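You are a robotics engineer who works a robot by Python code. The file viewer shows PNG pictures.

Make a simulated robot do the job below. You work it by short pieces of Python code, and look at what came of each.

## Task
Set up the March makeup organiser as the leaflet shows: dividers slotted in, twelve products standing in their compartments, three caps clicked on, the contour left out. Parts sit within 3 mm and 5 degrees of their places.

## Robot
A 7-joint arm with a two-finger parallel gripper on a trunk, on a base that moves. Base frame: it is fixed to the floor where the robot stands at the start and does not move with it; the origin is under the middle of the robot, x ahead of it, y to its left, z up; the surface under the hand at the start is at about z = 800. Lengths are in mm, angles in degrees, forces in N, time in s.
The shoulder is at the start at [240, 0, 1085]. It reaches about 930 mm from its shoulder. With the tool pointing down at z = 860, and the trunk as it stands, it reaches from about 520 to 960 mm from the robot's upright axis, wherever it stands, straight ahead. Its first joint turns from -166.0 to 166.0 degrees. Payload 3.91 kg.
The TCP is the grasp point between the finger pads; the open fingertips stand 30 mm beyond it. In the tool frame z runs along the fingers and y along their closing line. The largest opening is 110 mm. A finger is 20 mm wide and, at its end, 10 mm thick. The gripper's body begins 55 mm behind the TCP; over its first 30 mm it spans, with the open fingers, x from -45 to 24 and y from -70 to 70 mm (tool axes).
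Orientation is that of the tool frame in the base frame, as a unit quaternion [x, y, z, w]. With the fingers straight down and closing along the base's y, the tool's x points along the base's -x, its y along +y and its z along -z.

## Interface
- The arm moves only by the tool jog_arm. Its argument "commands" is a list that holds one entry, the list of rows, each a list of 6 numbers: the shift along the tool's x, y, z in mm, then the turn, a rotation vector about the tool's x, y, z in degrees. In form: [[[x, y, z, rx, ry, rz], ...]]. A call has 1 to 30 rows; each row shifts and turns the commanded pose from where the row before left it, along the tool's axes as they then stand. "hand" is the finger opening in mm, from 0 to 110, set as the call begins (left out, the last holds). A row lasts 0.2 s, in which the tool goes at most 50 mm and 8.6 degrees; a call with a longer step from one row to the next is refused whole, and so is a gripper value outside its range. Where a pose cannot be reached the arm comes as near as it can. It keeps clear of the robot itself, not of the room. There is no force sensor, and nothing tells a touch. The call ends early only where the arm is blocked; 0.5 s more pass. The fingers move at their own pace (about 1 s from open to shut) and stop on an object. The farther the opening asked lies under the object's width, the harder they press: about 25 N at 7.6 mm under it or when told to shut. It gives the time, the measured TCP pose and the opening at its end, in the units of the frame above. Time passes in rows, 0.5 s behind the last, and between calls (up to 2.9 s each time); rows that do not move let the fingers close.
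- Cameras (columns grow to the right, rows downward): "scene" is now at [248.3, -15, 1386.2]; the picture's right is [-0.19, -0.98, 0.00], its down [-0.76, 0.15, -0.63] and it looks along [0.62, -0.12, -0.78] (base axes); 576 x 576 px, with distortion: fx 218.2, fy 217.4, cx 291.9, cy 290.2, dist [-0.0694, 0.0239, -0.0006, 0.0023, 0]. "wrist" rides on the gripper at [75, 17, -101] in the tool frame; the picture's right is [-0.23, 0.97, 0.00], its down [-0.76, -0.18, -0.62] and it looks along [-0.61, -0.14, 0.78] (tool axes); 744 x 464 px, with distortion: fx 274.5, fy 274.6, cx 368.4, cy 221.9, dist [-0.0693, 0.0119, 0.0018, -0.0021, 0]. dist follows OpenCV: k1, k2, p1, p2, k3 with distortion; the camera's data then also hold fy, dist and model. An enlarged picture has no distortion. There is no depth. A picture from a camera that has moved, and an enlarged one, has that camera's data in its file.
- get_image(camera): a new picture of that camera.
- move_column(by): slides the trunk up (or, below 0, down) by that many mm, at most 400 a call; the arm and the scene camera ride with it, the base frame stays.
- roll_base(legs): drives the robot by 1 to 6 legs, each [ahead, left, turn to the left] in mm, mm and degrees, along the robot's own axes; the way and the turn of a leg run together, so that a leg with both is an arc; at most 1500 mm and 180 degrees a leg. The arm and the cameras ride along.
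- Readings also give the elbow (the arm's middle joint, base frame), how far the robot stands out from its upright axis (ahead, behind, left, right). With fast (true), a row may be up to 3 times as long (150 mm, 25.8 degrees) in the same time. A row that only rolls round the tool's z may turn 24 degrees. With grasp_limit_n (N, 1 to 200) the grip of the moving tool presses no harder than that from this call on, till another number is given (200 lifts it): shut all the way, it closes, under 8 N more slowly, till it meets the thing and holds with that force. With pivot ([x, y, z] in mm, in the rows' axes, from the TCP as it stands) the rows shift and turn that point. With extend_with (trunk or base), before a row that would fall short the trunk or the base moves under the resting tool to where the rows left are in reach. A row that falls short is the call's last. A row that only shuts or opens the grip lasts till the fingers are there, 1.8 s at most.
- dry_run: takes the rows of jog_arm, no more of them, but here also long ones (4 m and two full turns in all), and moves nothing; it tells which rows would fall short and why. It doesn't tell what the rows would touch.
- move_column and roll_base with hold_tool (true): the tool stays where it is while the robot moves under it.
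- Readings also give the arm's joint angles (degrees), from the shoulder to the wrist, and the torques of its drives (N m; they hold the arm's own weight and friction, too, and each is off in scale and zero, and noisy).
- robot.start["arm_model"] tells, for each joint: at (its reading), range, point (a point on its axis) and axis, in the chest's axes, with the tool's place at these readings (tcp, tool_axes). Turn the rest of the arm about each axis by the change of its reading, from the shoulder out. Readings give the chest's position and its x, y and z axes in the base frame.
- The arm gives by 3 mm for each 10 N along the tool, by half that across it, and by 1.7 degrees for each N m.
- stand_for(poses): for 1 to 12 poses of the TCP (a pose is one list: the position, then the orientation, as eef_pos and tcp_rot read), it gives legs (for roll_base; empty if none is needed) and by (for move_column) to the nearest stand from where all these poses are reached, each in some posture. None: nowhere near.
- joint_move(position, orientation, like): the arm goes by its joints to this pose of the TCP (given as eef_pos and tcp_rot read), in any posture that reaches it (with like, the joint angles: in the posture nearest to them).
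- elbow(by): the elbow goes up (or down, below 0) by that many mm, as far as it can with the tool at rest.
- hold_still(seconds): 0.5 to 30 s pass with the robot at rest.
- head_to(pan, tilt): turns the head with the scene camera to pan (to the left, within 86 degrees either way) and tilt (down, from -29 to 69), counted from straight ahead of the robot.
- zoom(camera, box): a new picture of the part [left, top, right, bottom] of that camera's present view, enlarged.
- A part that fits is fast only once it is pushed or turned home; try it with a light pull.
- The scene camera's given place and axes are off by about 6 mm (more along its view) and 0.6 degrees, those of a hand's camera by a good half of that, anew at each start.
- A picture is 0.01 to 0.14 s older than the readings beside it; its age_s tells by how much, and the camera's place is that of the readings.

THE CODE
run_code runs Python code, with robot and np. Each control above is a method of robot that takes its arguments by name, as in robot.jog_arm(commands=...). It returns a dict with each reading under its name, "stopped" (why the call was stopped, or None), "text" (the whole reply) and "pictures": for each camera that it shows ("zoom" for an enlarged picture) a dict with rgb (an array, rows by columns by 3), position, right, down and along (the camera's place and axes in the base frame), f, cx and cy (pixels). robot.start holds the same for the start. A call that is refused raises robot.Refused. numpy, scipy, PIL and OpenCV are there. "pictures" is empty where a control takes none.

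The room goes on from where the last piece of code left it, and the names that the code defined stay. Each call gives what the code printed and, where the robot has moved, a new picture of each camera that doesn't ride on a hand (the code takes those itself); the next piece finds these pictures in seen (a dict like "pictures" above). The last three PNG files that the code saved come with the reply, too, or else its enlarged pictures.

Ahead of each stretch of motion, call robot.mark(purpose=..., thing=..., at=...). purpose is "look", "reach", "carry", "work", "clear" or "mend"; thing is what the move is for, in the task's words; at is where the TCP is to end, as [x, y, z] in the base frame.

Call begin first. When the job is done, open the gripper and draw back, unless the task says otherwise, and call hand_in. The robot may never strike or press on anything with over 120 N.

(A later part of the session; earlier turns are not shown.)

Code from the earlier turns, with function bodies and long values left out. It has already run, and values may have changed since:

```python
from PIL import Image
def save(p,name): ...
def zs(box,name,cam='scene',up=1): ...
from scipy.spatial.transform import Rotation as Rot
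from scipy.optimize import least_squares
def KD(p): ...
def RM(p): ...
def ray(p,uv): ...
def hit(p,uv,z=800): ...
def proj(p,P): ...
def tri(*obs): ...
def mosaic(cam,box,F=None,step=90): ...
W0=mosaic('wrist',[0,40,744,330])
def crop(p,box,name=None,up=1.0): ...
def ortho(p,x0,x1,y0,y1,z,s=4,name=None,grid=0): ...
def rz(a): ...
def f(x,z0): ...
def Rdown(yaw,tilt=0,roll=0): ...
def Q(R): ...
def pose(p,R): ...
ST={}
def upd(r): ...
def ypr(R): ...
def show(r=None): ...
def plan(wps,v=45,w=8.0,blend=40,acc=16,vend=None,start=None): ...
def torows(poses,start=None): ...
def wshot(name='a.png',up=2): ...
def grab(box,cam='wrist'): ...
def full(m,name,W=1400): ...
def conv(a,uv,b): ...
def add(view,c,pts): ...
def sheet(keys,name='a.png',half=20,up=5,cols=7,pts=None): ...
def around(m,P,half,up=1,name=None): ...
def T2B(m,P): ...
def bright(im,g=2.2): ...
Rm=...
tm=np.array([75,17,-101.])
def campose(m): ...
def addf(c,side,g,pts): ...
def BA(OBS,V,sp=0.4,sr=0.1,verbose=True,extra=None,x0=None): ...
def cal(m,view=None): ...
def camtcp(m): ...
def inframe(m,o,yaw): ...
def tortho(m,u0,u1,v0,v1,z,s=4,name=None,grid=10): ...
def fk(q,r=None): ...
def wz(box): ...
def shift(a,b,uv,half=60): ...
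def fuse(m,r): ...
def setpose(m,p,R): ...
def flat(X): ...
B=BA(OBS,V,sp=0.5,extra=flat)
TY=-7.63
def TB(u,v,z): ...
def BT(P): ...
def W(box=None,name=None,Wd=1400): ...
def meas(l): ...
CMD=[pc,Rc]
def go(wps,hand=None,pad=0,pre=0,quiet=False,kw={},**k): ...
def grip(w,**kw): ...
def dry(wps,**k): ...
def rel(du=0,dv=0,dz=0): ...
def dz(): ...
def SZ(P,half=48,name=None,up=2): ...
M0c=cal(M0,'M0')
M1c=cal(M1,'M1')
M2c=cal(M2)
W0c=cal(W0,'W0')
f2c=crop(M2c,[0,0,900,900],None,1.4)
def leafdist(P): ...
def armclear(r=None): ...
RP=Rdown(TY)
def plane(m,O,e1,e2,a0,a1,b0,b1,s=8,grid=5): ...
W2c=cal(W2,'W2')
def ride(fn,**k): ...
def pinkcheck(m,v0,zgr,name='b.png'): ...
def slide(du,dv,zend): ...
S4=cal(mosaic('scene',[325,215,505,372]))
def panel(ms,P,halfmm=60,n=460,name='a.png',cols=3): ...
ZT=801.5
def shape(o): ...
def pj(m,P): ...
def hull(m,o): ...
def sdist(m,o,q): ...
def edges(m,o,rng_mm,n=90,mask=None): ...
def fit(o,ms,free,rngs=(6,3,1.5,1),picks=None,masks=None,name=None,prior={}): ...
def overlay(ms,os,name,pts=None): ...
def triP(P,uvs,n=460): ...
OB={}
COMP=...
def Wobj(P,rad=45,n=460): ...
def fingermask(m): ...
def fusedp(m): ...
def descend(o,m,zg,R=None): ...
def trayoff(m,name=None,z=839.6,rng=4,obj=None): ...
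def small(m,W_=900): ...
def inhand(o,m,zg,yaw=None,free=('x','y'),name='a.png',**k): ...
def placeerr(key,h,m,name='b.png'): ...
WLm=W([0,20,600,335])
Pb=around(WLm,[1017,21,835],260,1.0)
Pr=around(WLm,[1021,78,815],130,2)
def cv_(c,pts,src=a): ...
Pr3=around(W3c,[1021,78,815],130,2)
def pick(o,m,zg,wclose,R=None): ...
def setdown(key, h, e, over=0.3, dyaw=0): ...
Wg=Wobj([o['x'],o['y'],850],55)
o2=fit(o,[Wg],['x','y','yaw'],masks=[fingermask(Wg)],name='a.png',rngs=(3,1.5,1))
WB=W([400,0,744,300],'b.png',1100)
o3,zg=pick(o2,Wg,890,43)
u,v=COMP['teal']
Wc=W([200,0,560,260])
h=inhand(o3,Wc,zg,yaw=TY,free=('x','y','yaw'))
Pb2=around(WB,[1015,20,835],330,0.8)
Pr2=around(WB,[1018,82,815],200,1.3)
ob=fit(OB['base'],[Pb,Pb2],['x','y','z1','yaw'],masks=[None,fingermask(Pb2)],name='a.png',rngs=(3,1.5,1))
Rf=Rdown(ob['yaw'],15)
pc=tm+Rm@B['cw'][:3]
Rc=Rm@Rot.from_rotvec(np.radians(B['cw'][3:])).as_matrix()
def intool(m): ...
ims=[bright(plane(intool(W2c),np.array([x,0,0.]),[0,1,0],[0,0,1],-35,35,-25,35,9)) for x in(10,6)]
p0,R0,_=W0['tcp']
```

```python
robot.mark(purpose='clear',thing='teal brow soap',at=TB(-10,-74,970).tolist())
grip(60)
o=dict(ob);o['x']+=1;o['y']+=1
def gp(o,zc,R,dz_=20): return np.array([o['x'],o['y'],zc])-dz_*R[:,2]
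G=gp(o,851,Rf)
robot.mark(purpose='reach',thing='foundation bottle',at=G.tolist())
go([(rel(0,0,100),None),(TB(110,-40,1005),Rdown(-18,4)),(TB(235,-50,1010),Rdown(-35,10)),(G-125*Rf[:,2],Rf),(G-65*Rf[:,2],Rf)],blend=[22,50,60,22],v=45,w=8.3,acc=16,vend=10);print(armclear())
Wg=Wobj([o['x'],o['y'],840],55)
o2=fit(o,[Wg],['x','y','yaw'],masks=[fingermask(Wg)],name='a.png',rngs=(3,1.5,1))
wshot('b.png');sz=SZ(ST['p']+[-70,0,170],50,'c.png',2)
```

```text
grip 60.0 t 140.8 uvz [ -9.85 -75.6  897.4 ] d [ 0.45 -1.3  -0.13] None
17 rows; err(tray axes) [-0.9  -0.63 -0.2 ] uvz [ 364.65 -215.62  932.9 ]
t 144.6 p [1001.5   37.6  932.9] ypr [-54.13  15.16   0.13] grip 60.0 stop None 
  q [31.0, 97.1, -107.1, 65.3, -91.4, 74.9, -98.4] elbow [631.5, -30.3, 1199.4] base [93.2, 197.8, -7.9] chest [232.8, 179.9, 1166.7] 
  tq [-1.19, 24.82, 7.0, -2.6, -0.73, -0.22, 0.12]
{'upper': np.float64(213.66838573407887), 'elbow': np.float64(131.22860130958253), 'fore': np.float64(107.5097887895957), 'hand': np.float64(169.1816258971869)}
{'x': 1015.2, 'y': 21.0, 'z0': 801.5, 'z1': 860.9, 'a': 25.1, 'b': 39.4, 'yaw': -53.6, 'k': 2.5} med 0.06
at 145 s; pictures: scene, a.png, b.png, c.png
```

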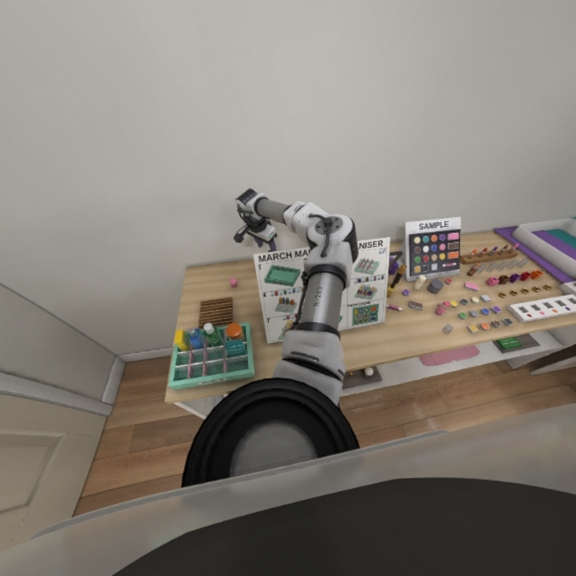

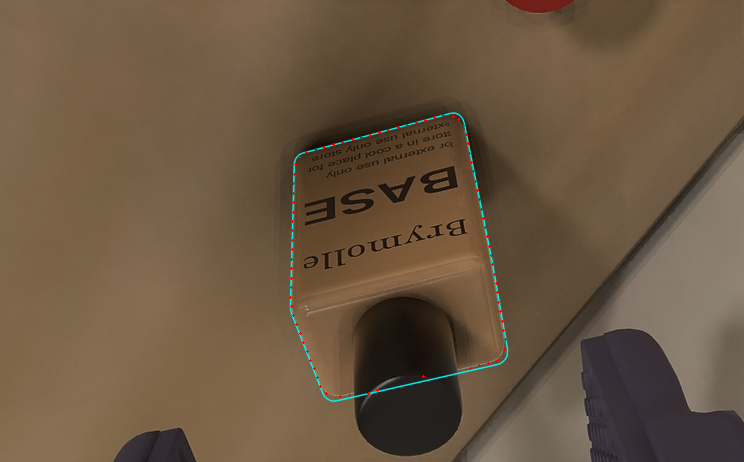

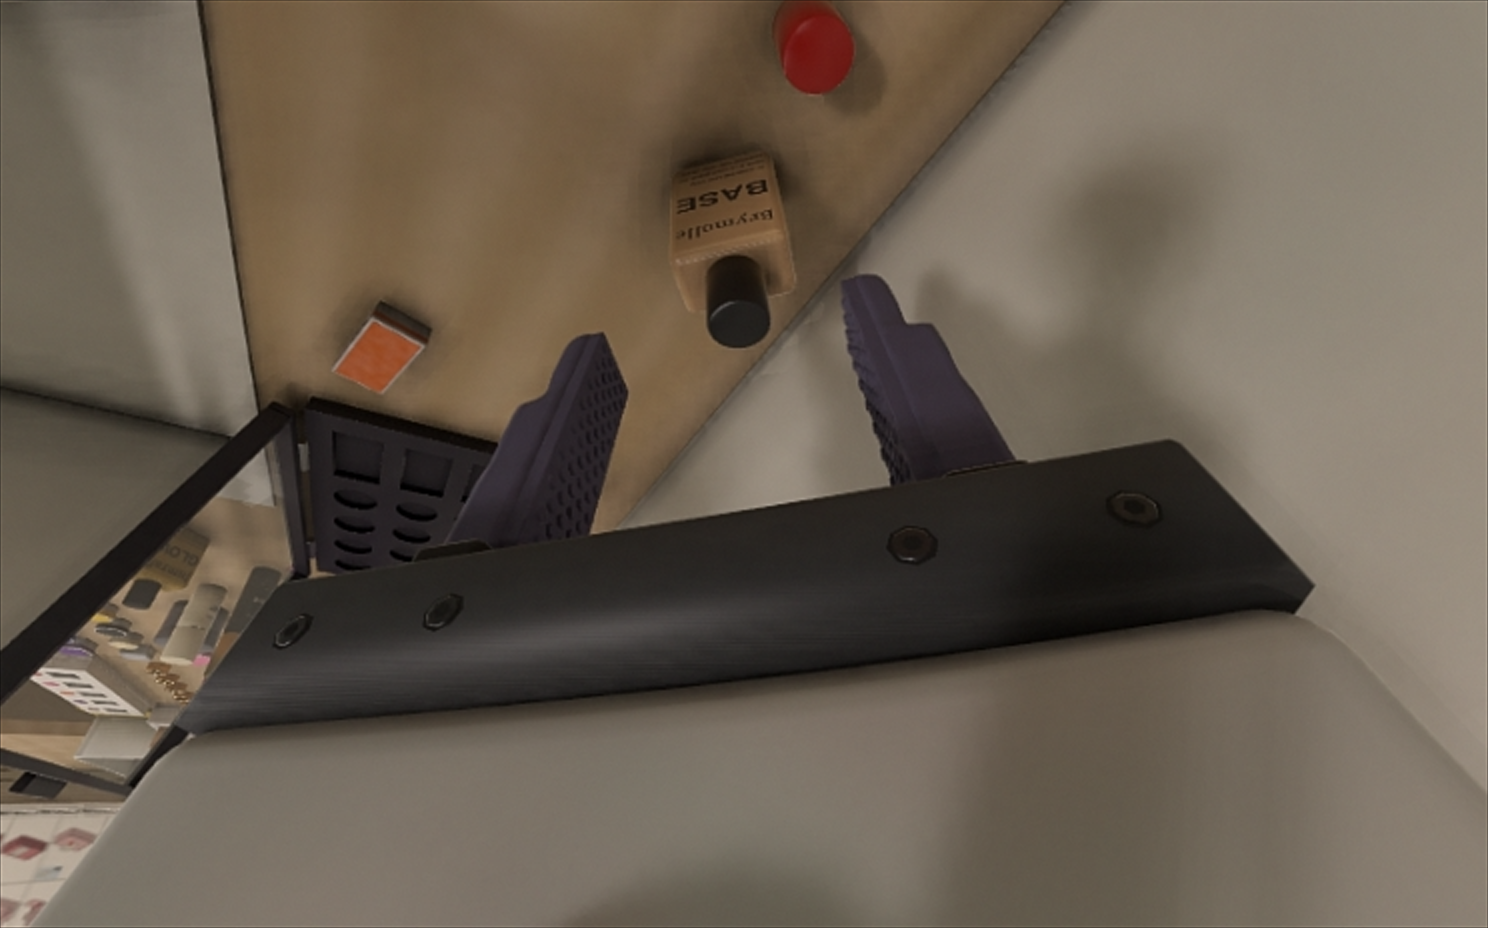

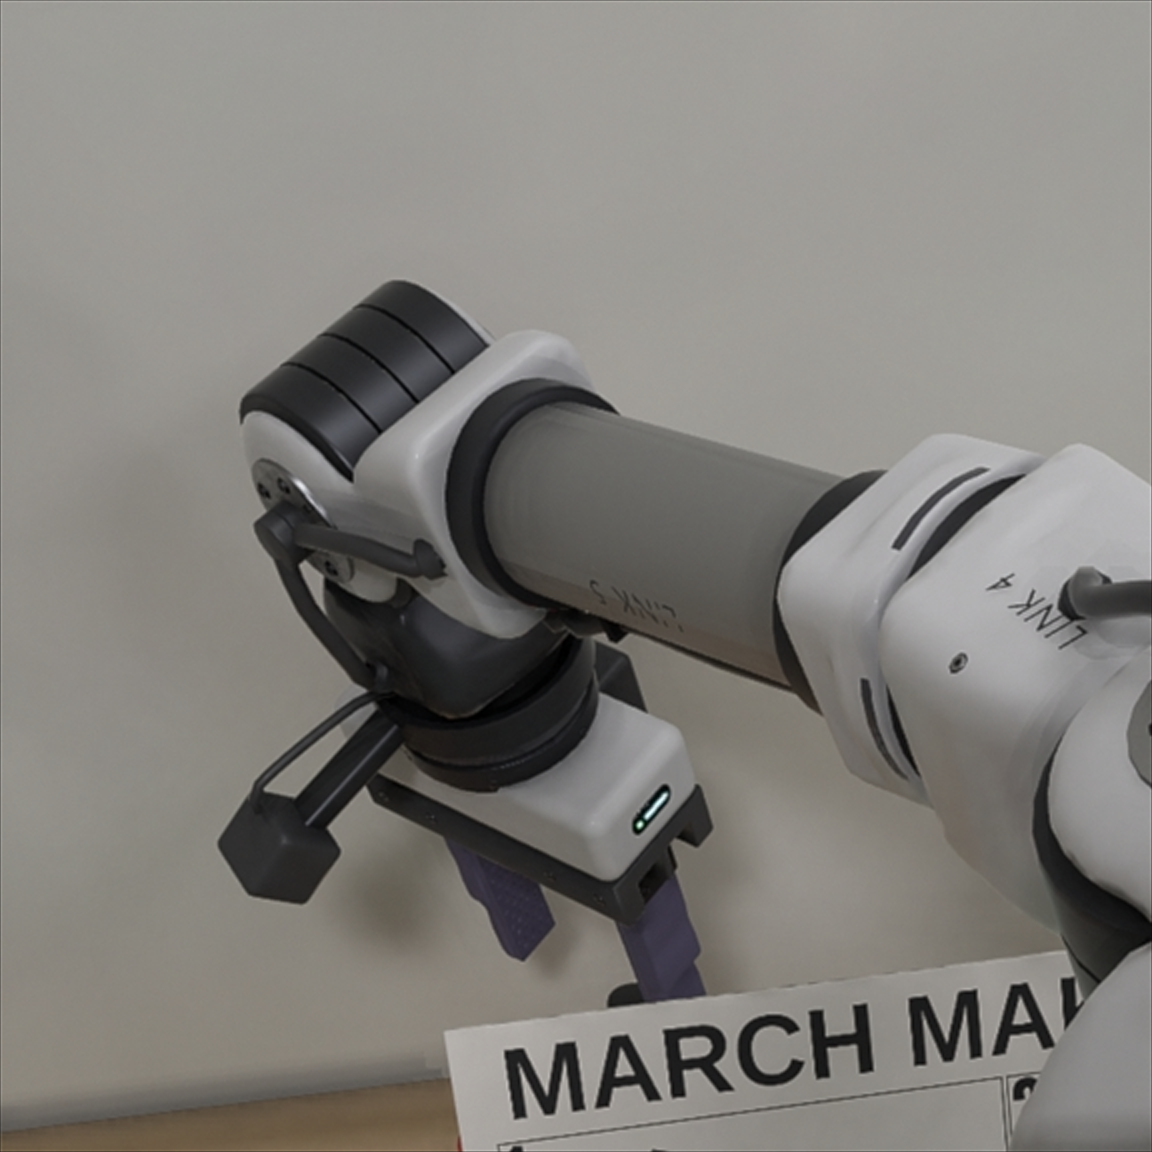

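```python
r=upd(robot.elbow(by=100));show();print(armclear())
Rf=Rdown(o2['yaw'],15);G=gp(o2,851,Rf)
go([(CMD[0]+G-fusedp(Wg),Rf)],v=24,acc=11,vend=7);print(armclear())
m2=Wobj([o['x'],o['y'],845],48)
o3=fit(o2,[m2],['x','y','yaw'],masks=[fingermask(m2)],rngs=(3,1.5,1),name='c.png')
d=(gp(o3,851,Rf)-fusedp(m2));print(d,ypr(m2['tcp'][1]))
```

```text
t 146.2 p [1000.8   37.2  933.1] ypr [-54.14  15.     0.18] grip 60.0 stop None 
  q [18.6, 114.4, -143.8, 65.6, -55.1, 54.9, -104.9] elbow [645.2, 35.2, 1288.0] base [93.2, 197.7, -7.9] chest [234.0, 179.4, 1165.6] 
  tq [-0.22, 25.3, 3.89, -5.84, -0.64, -0.15, 0.12]
{'upper': np.float64(275.07154029842775), 'elbow': np.float64(197.4382899159319), 'fore': np.float64(143.53954917086193), 'hand': np.float64(169.7492548690544)}
6 rows; err(tray axes) [-0.28 -1.43  1.89] uvz [ 377.48 -227.01  871.9 ]
t 147.7 p [1012.7   24.6  871.9] ypr [-54.14  15.11   0.24] grip 60.0 stop None 
  q [22.5, 101.0, -131.1, 58.0, -72.2, 58.9, -102.7] elbow [653.7, 7.8, 1211.0] base [93.2, 197.8, -7.9] chest [234.0, 179.6, 1166.0] 
  tq [-1.11, 26.17, 5.12, -4.97, -0.46, -0.35, 0.13]
{'upper': np.float64(208.13390187806237), 'elbow': np.float64(120.1190655257534), 'fore': np.float64(88.56218976571783), 'hand': np.float64(173.61295059518076)}
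{'x': 1016.0, 'y': 20.0, 'z0': 801.5, 'z1': 860.9, 'a': 25.1, 'b': 39.4, 'yaw': -53.7, 'k': 2.5} med 0.1
[-0.58 -0.45 -1.41] [-54.12  15.15   0.16]
at 148 s; pictures: scene, c.png
```

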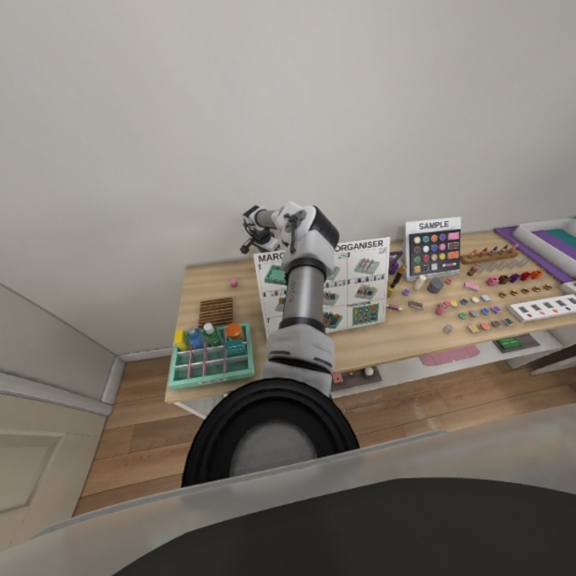

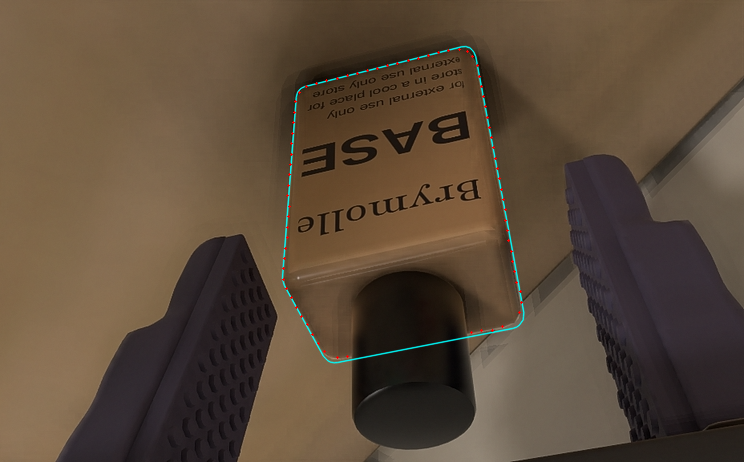

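```python
grip(31.5);zg=fusedp(m2)[2]
u,v=COMP['base'];RT=Rdown(TY,15)
robot.mark(purpose='carry',thing='foundation bottle',at=TB(u-5.2,v,880).tolist())
go([(rel(-12,8,115),None),(TB(230,-35,1000),Rdown(-38,15)),(TB(u-5.5,v,998),RT),(TB(u-5.5,v,zg+46),None)],blend=[45,60,25],v=45,w=8.3,acc=14,vend=8)
Wc=W([200,0,560,260])
def inhand(o,m,zg,yaw=None,free=('x','y'),name='a.png',off=0,**k):
    p=fusedp(m);d=p[2]-zg;q=p+off*m['tcp'][1][:,2];h=dict(o,x=q[0],y=q[1],z0=o['z0']+d,z1=o['z1']+d)
    if yaw is not None:h['yaw']=yaw
    ms=small(m);return fit(h,[ms],list(free),masks=[fingermask(ms)],name=name,rngs=(3,1.5,1),**k)
h=inhand(o3,Wc,zg,yaw=TY,free=('x','y','yaw'),off=20);e=placeerr('base',h,Wc)
```

```text
grip 39.4 t 148.7 uvz [ 377.47 -226.91  871.9 ] d [-0.29 -1.33  1.89] None
20 rows; err(tray axes) [-0.28 -0.8  -0.43] uvz [-15.78  -8.8  917.3 ]
t 153.0 p [651.9 293.1 917.3] ypr [-7.95 14.88 -0.23] grip 39.4 stop None 
  q [32.5, 104.0, -105.8, 141.4, -108.1, 74.6, -67.8] elbow [621.3, -33.2, 1245.0] base [93.2, 197.8, -7.9] chest [232.6, 180.3, 1166.5] 
  tq [-0.88, 14.99, 7.17, -0.7, -0.68, -0.05, 0.14]
{'x': 657.5, 'y': 293.1, 'z0': np.float64(847.0), 'z1': np.float64(906.4), 'a': 25.1, 'b': 39.4, 'yaw': -8.9, 'k': 2.5} med 0.07
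tray off -0.0 -0.05 thing [-10.24  -8.06] tcp [-15.7   -7.98 917.27] correction [0.24 0.01]
at 153 s; pictures: scene, a.png, b.png
```

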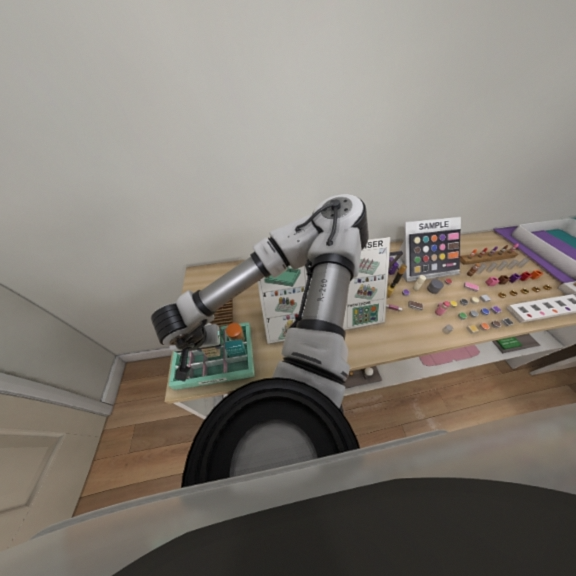

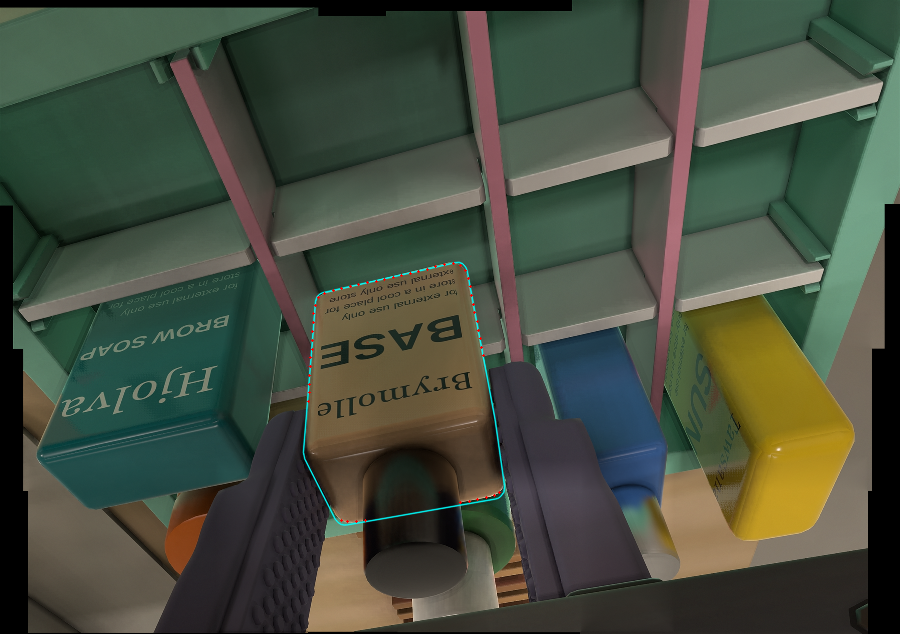

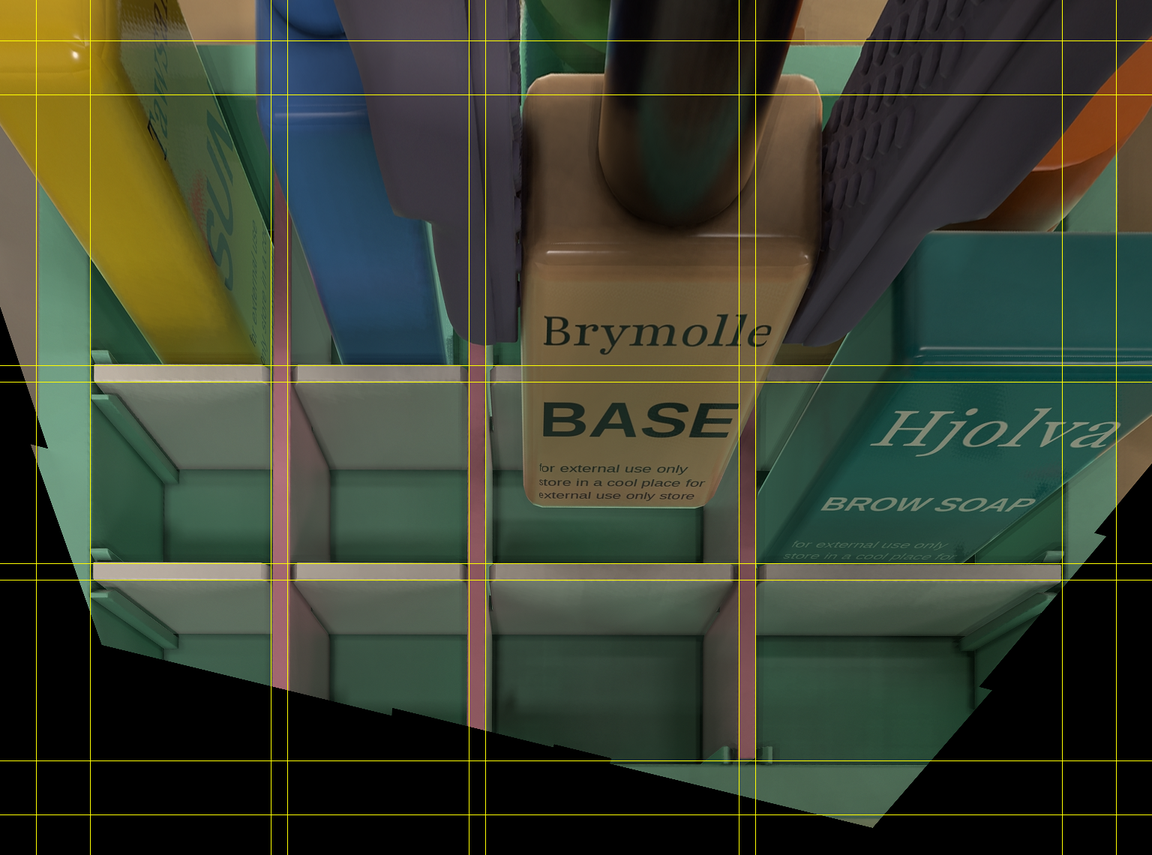

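```python
m=setdown('base',h,e,dyaw=0.4)
P4=panel([M0c,M2c,W0c],[580,-517,830],name='a.png')
P5=panel([M0c,M2c,S4],[767,-453,850],halfmm=75,name='b.png')
P6=panel([M1c,M2c,W0c],[713,-379,830],name='c.png')
```

```text
6 rows; err(tray axes) [ 0.94  1.1  -0.67] uvz [-14.32  -6.88 878.7 ]
t 154.7 p [653.6 294.8 878.7] ypr [-7.4  14.98 -0.07] grip 39.4 stop None 
  q [30.7, 100.6, -112.2, 139.7, -114.9, 73.1, -66.4] elbow [631.1, -29.8, 1221.2] base [93.2, 197.8, -7.9] chest [232.5, 180.3, 1166.6] 
  tq [-0.92, 15.31, 7.14, 0.14, -0.57, -0.11, 0.13]
tray -0.35 1.2 tcp-in-tray [-14.02  -8.08 878.69] dz -0.6700354439205967 rise over grasp 6.958191672022394
at 155 s; pictures: scene, a.png, b.png, c.png
```

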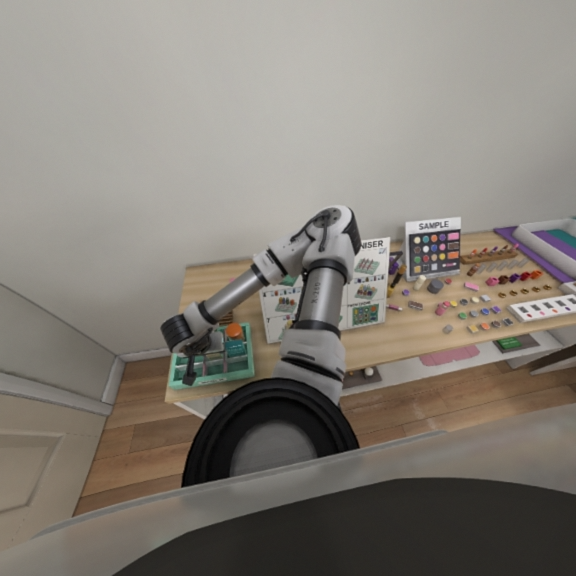

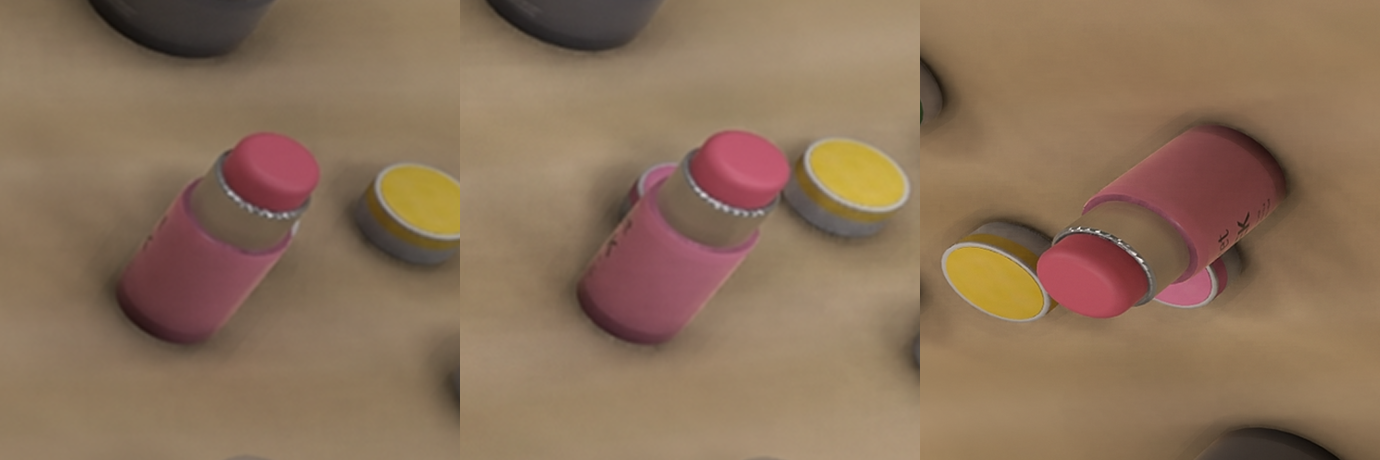

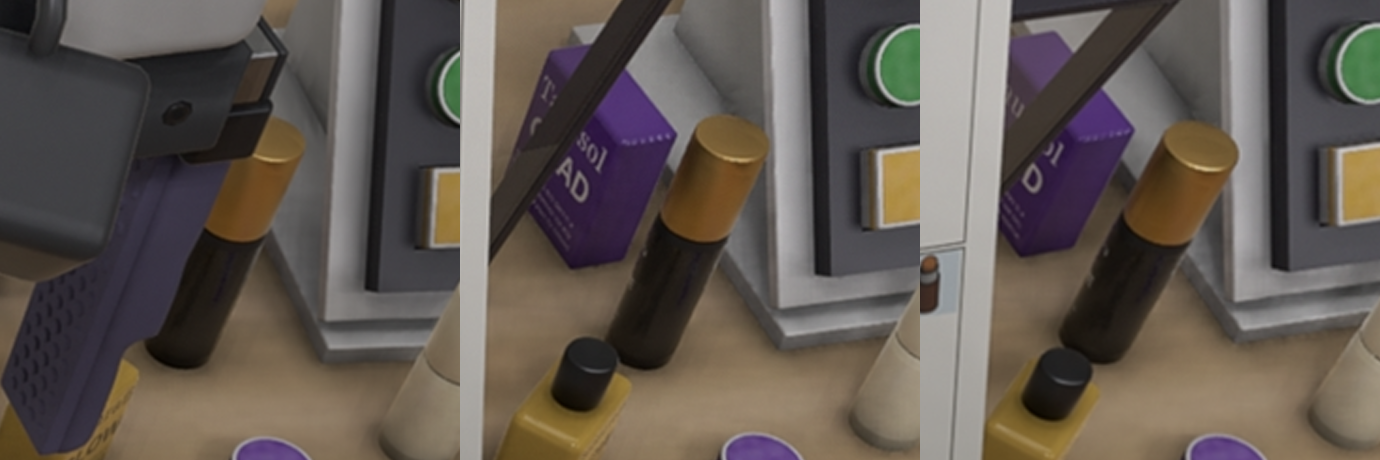

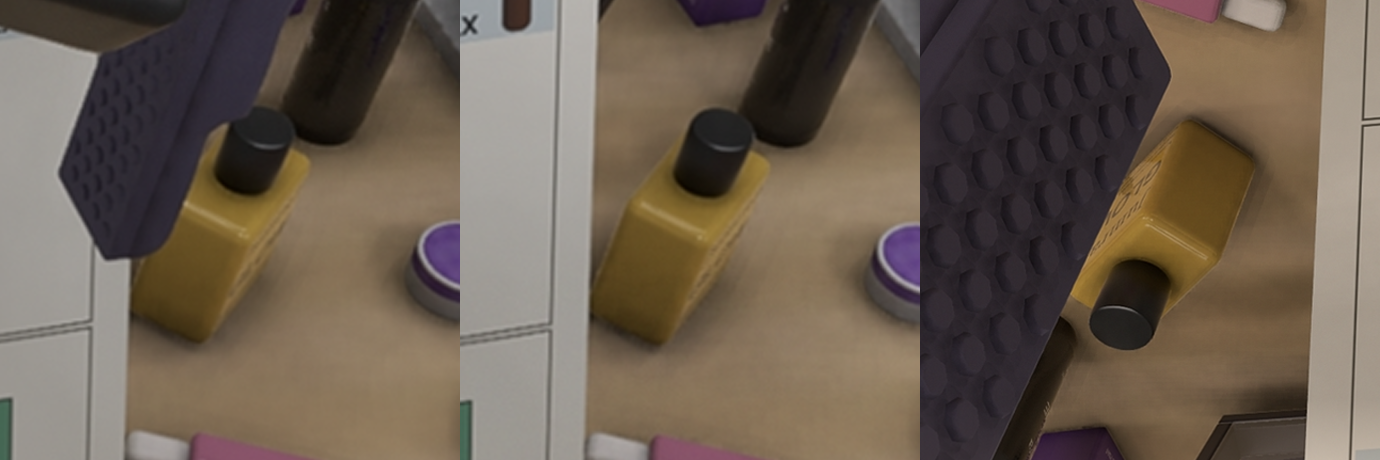

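```python
robot.mark(purpose='clear',thing='foundation bottle',at=TB(-14,-8,985).tolist())
grip(45)
go([(rel(0,0,105),None)],v=40,acc=12,vend=22)
c,e_=triP(P4,[(273,165),(745,163),(1087,283)]);print(c,e_)
OB['blush']=fit(dict(x=c[0],y=c[1],z0=ZT,z1=845,r=13.5),P4,['x','y','z1','r'],picks=[[(117,293),(145,330),(185,344),(210,333),(250,290),(292,238),(160,228),(185,187)],[(117,295),(145,330),(182,344),(205,333),(250,290),(298,240),(160,232),(180,200)],[(290,125),(335,140),(367,185),(330,232),(215,170),(165,208),(275,278)]],rngs=(1,),name='a.png');OB['blush']['top']=c[2]
robot.mark(purpose='reach',thing='pink blush stick',at=[OB['blush']['x'],OB['blush']['y'],866.0])
ride(robot.roll_base,legs=[[0,-280,0]])
S6=cal(mosaic('scene',[120,200,470,400]));full(S6,'b.png',1500);
```

```text
grip 45.6 t 155.4 uvz [-14.33  -6.79 878.7 ] d [ 0.93  1.2  -0.67] None
5 rows; err(tray axes) [ 0.73  1.18 -1.17] uvz [-14.53  -6.81 983.2 ]
t 156.8 p [653.4 294.9 983.2] ypr [-7.4  14.98 -0.07] grip 45.6 stop None 
  q [36.2, 109.2, -93.7, 141.9, -95.6, 76.8, -72.8] elbow [603.3, -44.6, 1281.0] base [93.2, 197.8, -7.9] chest [232.5, 180.3, 1166.8] 
  tq [-1.25, 13.65, 6.24, -2.7, -0.66, -0.04, 0.11]
[ 578.82 -512.09  860.44] [0.2, 0.8, 0.8]
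{'x': 578.7, 'y': -512.6, 'z0': 801.5, 'z1': 844.4, 'r': 13.3} med 0.19
t 159.6 p [616.7  22.7 983.4] ypr [-7.4  14.98 -0.07] grip 45.6 stop None 
  q [36.1, 109.1, -93.8, 141.8, -95.6, 76.8, -72.7] elbow [566.6, -315.1, 1283.7] base [59.3, -75.3, -7.9] chest [195.0, -92.3, 1166.3] 
  tq [-1.0, 14.2, 6.67, -2.31, -0.52, 0.07, 0.12]
at 160 s; pictures: scene, a.png, b.png
```

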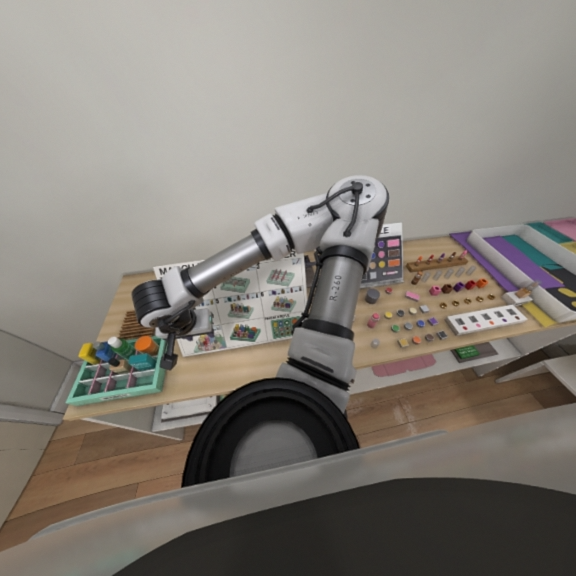

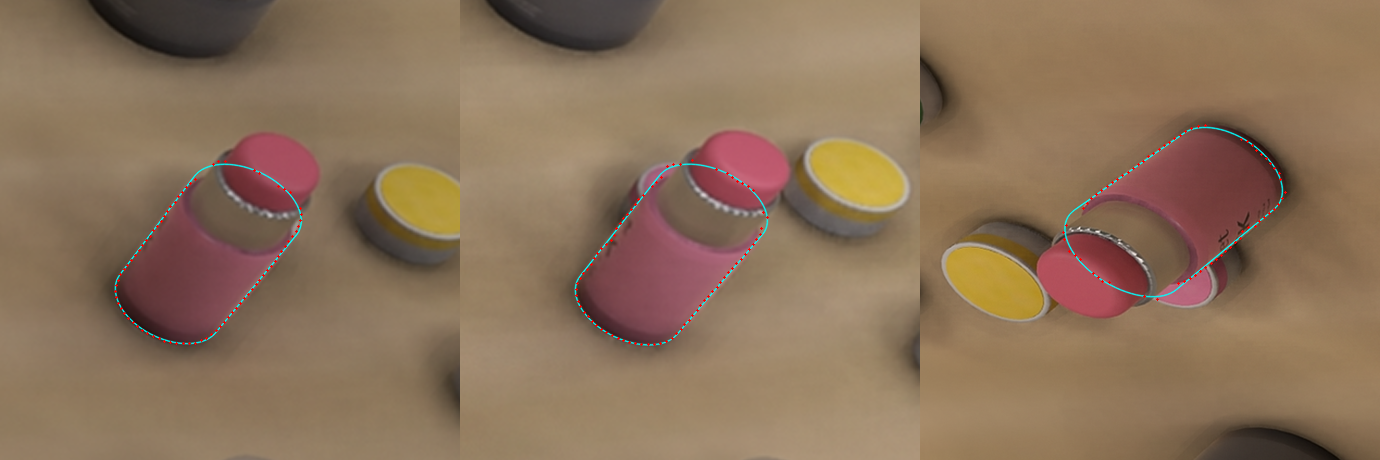

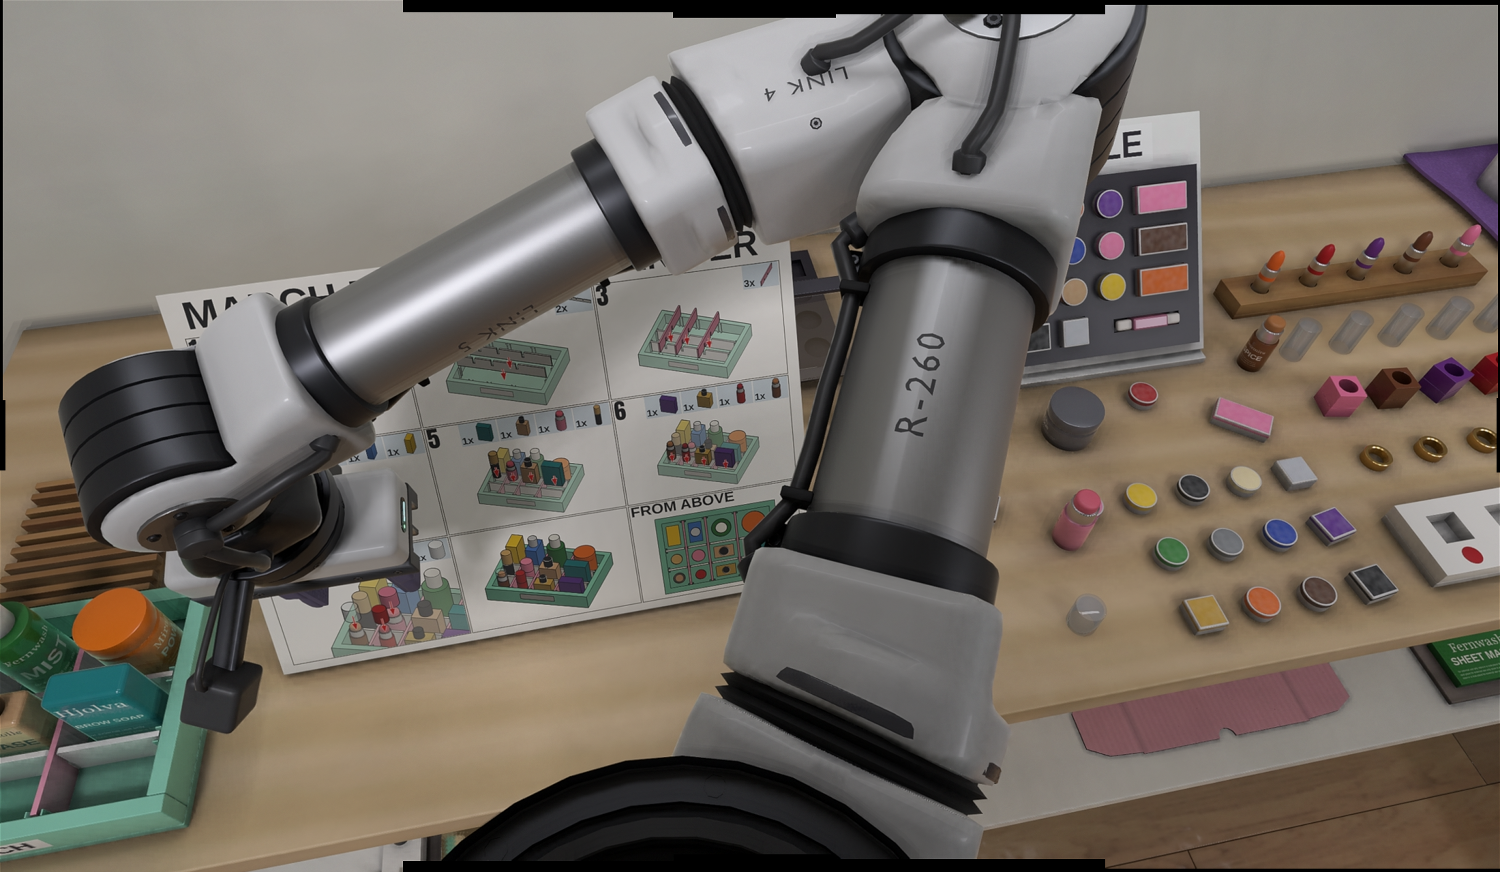

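```python
o=OB['blush'];Rb=Rdown(-30)
path=[(TB(-5,-480,1000),Rdown(-15,0)),([o['x'],o['y'],990],Rb),([o['x'],o['y'],912],Rb)]
dry(path,blend=[60,30])
go(path,blend=[60,30],v=48,w=8.3,acc=16,vend=10)
Wg=Wobj([o['x'],o['y'],832],42);crop(Wg,[0,0,744,464],'a.png',2)
S7=cal(mosaic('scene',[300,205,400,335]));full(S7,'b.png',1000);wshot('c.png');
```

```text
17 1 every row is in reach
17 rows; err(tray axes) [ 0.05 -1.12  0.9 ] uvz [  18.7  -818.18  912.9 ]
t 163.5 p [ 578.6 -513.7  912.9] ypr [-29.91  -0.47  -0.01] grip 45.6 stop None 
  q [98.3, 95.1, -101.2, 104.1, -87.7, 78.2, -153.0] elbow [230.3, -460.9, 1190.7] base [59.3, -75.7, -7.9] chest [196.5, -93.8, 1167.2] 
  tq [0.12, 19.03, 8.67, -1.21, -0.28, -0.16, 0.14]
at 163 s; pictures: scene, a.png, b.png, c.png
```

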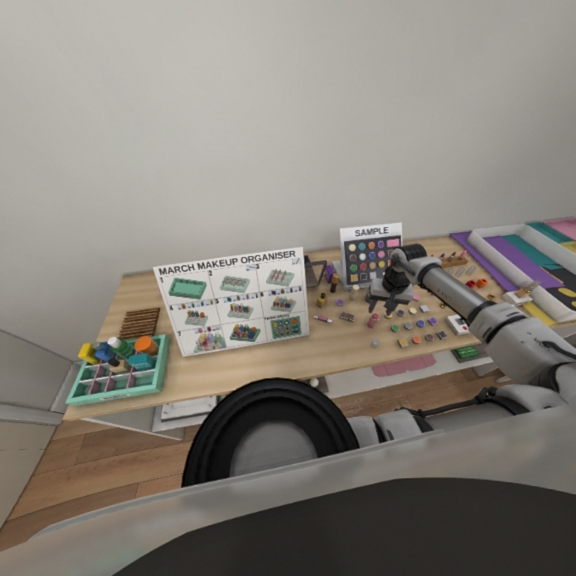

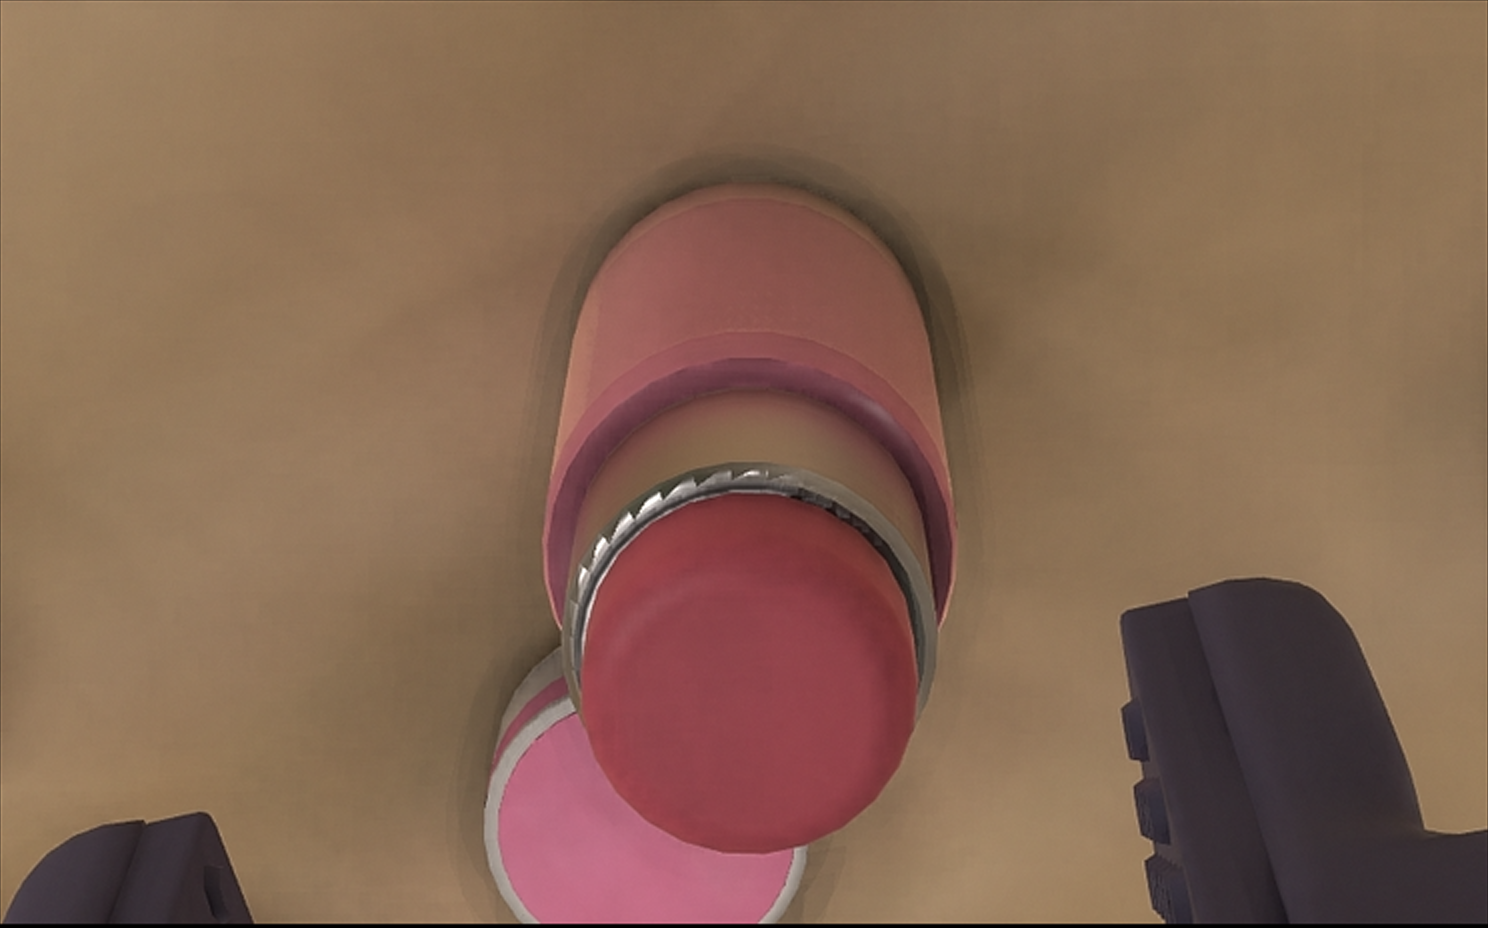

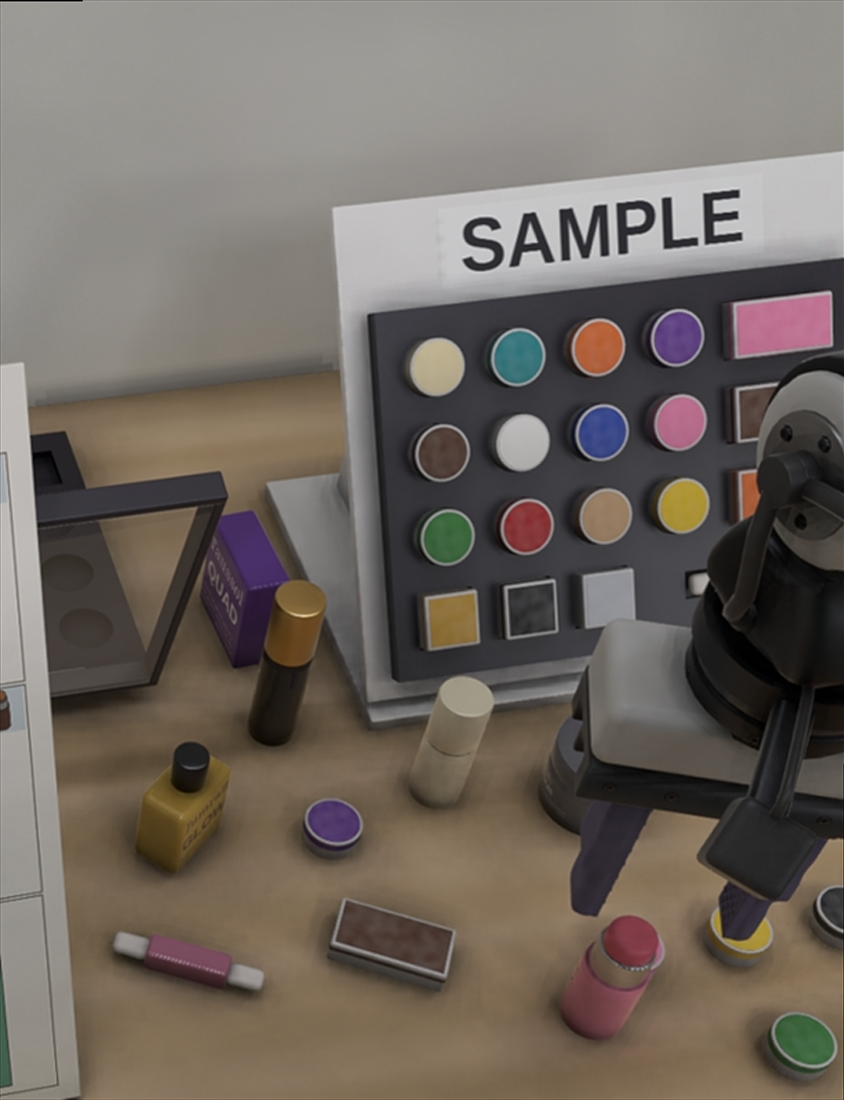

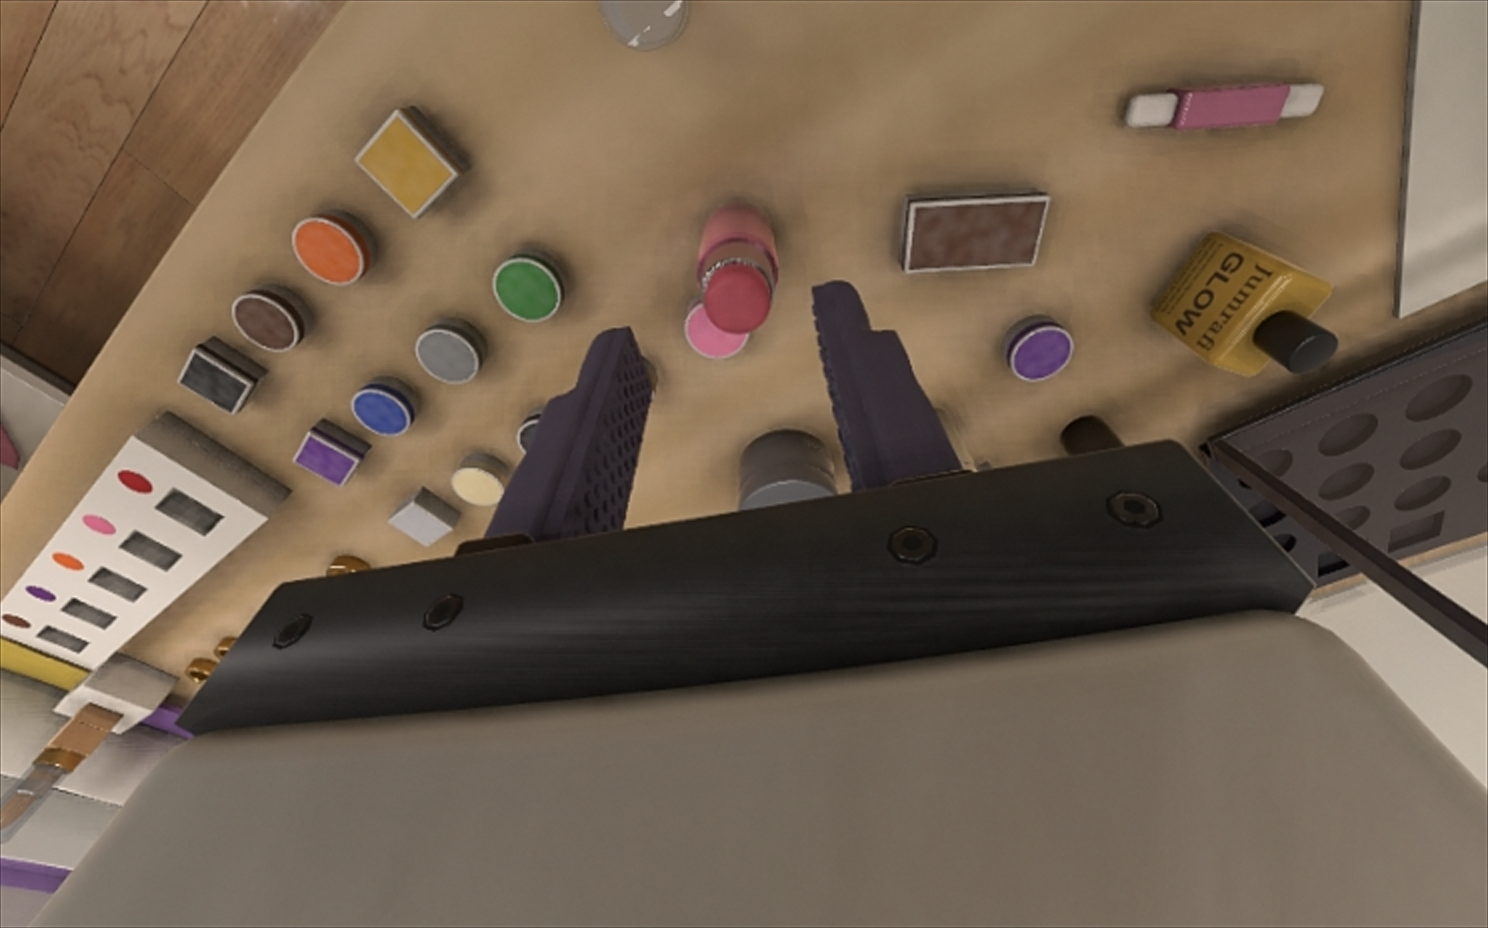

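```python
def circles(xy,specs,verbose=True,fixxy=False):
    """specs: name -> (z,r,[(view,points)]) ; one shared upright axis"""
    ks=list(specs)
    def res(x):
        out=[]
        for i,k in enumerate(ks):
            z,r=x[2+2*i:4+2*i]
            for m,pts in specs[k][2]:
                for uv in pts:
                    P=hit(m,uv,z);out.append(np.hypot(P[0]-x[0],P[1]-x[1])-r)
            out+= [(z-specs[k][0])*0.01,(r-specs[k][1])*0.02]
        if fixxy:out+=list((x[:2]-xy)*10)
        return np.array(out)
    r=least_squares(res,np.r_[xy,np.ravel([specs[k][:2] for k in ks])]);x=r.x
    o={k:tuple(x[2+2*i:4+2*i].round(2)) for i,k in enumerate(ks)}
    if verbose:print(x[:2],{k:(float(a),float(b)) for k,(a,b) in o.items()},'rms',np.sqrt((r.fun**2).mean()).round(2))
    return x[:2],o
g2=crop(Wg,[0,0,744,464],None,2)
xy,pr=circles([578.7,-512.6],dict(
 bottom=(801,13.3,[(g2,[(750,182),(650,212),(850,215),(600,270),(905,272)]),(P4[0],[(117,293),(145,330),(185,344)]),(P4[2],[(290,125),(335,140),(367,185)])]),
 body=(838,13.3,[(g2,[(750,359),(650,385),(850,385),(580,450),(925,455),(545,550),(957,545)]),(P4[0],[(186,200),(205,235),(250,254),(285,243)]),(P4[2],[(170,205),(205,195),(250,218),(277,260)])]),
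 collar=(853,11.5,[(g2,[(750,462),(660,485),(845,485),(590,545),(915,560),(562,640),(938,640)]),(P4[0],[(217,170),(235,203),(275,220),(303,210)]),(P4[2],[(140,232),(170,227),(210,248),(234,285)])])))
# obstacles round the mascara
s7=full(S7,None,1000);s4=full(S4,None,1300);bL=around(WLm,[850,-400,830],750,0.8)
for n,obs in dict(lidTRf=[(s7,(227,497)),(f2c,(269,415)),(s4,(519,286))],lidTRb=[(s7,(220,473)),(f2c,(262,394)),(s4,(513,267))],sampTL=[(s7,(333,208)),(f2c,(315,145)),(s4,(539,71))],leafTR=[(s7,(24,363)),(f2c,(125,240)),(s4,(433,176))],mascTop=[(s7,(301,600)),(f2c,(293,553)),(s4,(525,372))],goldTop=[(s7,(192,755)),(f2c,(188,714)),(P6[2],(197,326))],palTL=[(s7,(370,315)),(f2c,(349,258)),(s4,(563,153))],sampFootB=[(s7,(265,484)),(bL,(648,772))],sampFootF=[(s7,(371,722)),(f2c,(333,697))],lidBR=[(s7,(155,684))]*1+[(bL,(492,475))],creamTop=[(s7,(466,696)),(f2c,(471,656)),(s4,(652,447))]).items():
    X_,e_=tri(*obs);print(n,X_,BT(X_),e_)
```

```text
[ 578.66 -511.4 ] {'bottom': (801.12, 12.86), 'body': (840.56, 12.8), 'collar': (853.73, 11.16)} rms 0.59
lidTRf [ 754.48 -395.86  977.81] [ 177.37 -678.04  977.81] [0.4, 1.0, 0.7]
lidTRb [ 763.54 -396.72  982.1 ] [ 186.47 -677.68  982.1 ] [0.1, 0.3, 0.2]
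sampTL [ 903.24 -514.11  989.56] [ 340.52 -775.49  989.56] [0.4, 0.1, 0.4]
leafTR [ 755.52 -306.27 1066.6 ] [ 166.51 -589.1  1066.6 ] [0.1, 0.3, 0.3]
mascTop [ 764.2  -448.99  890.37] [ 194.06 -729.4   890.37] [0.4, 0.7, 1.0]
goldTop [ 719.87 -381.64  858.99] [ 141.18 -668.54  858.99] [0.5, 0.3, 0.7]
palTL [ 867.54 -521.95  954.23] [ 306.17 -788.    954.23] [0.7, 0.6, 0.2]
sampFootB [ 915.6  -515.61  804.06] [ 352.97 -775.33  804.06] [2.3, 2.3]
sampFootF [ 747.28 -492.41  809.3 ] [ 183.06 -774.69  809.3 ] [0.3, 0.3]
lidBR [ 800.04 -402.96  811.71] [ 223.47 -679.03  811.71] [0.8, 0.8]
creamTop [ 707.82 -507.18  865.34] [ 145.91 -794.57  865.34] [1.1, 0.7, 1.5]
at 163 s; pictures: none, as the robot has not moved
```

```python
ZT=801.2
o2=dict(x=xy[0],y=xy[1],z0=ZT,z1=840.3,r=12.95)
def lowmask(m,o,zmax=None):
    """only the outline's part on the camera's side and flanks"""
    fm=fingermask(m);c=pj(m,np.array([[o['x'],o['y'],o['z1']],[o['x'],o['y'],o['z0']]]));ax=c[1]-c[0];ax/=np.linalg.norm(ax)
    return lambda a: fm(a) and (a-c[0])@ax>0
o2=fit(o2,[Wg],['x','y'],masks=[lowmask(Wg,o2)],rngs=(1.5,1),name='a.png')
descend(o2,Wg,873.0)
m2=Wobj([o2['x'],o2['y'],835],40);o3=fit(o2,[m2],['x','y'],masks=[lowmask(m2,o2)],rngs=(2.5,1.5,1),name='c.png')
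d=np.array([o3['x'],o3['y'],873.0])-fusedp(m2);print(d)
```

```text
{'x': 578.9, 'y': -511.4, 'z0': 801.2, 'z1': 840.3, 'r': 12.9} med 0.15
5 rows; err(tray axes) [-0.84 -2.03  0.07] uvz [  17.99 -816.67  871.9 ]
t 164.8 p [ 578.1 -512.1  871.9] ypr [-29.91  -0.33  -0.09] grip 45.6 stop None 
  q [97.4, 92.1, -105.0, 103.1, -91.3, 75.2, -152.5] elbow [233.4, -462.3, 1168.3] base [59.3, -75.7, -7.9] chest [196.5, -93.9, 1167.2] 
  tq [-1.04, 19.08, 8.68, -0.82, -0.34, -0.18, 0.17]
{'x': 578.8, 'y': -511.1, 'z0': 801.2, 'z1': 840.3, 'r': 12.9} med 0.17
[0.65 0.96 1.09]
at 165 s; pictures: scene, a.png, c.png
```

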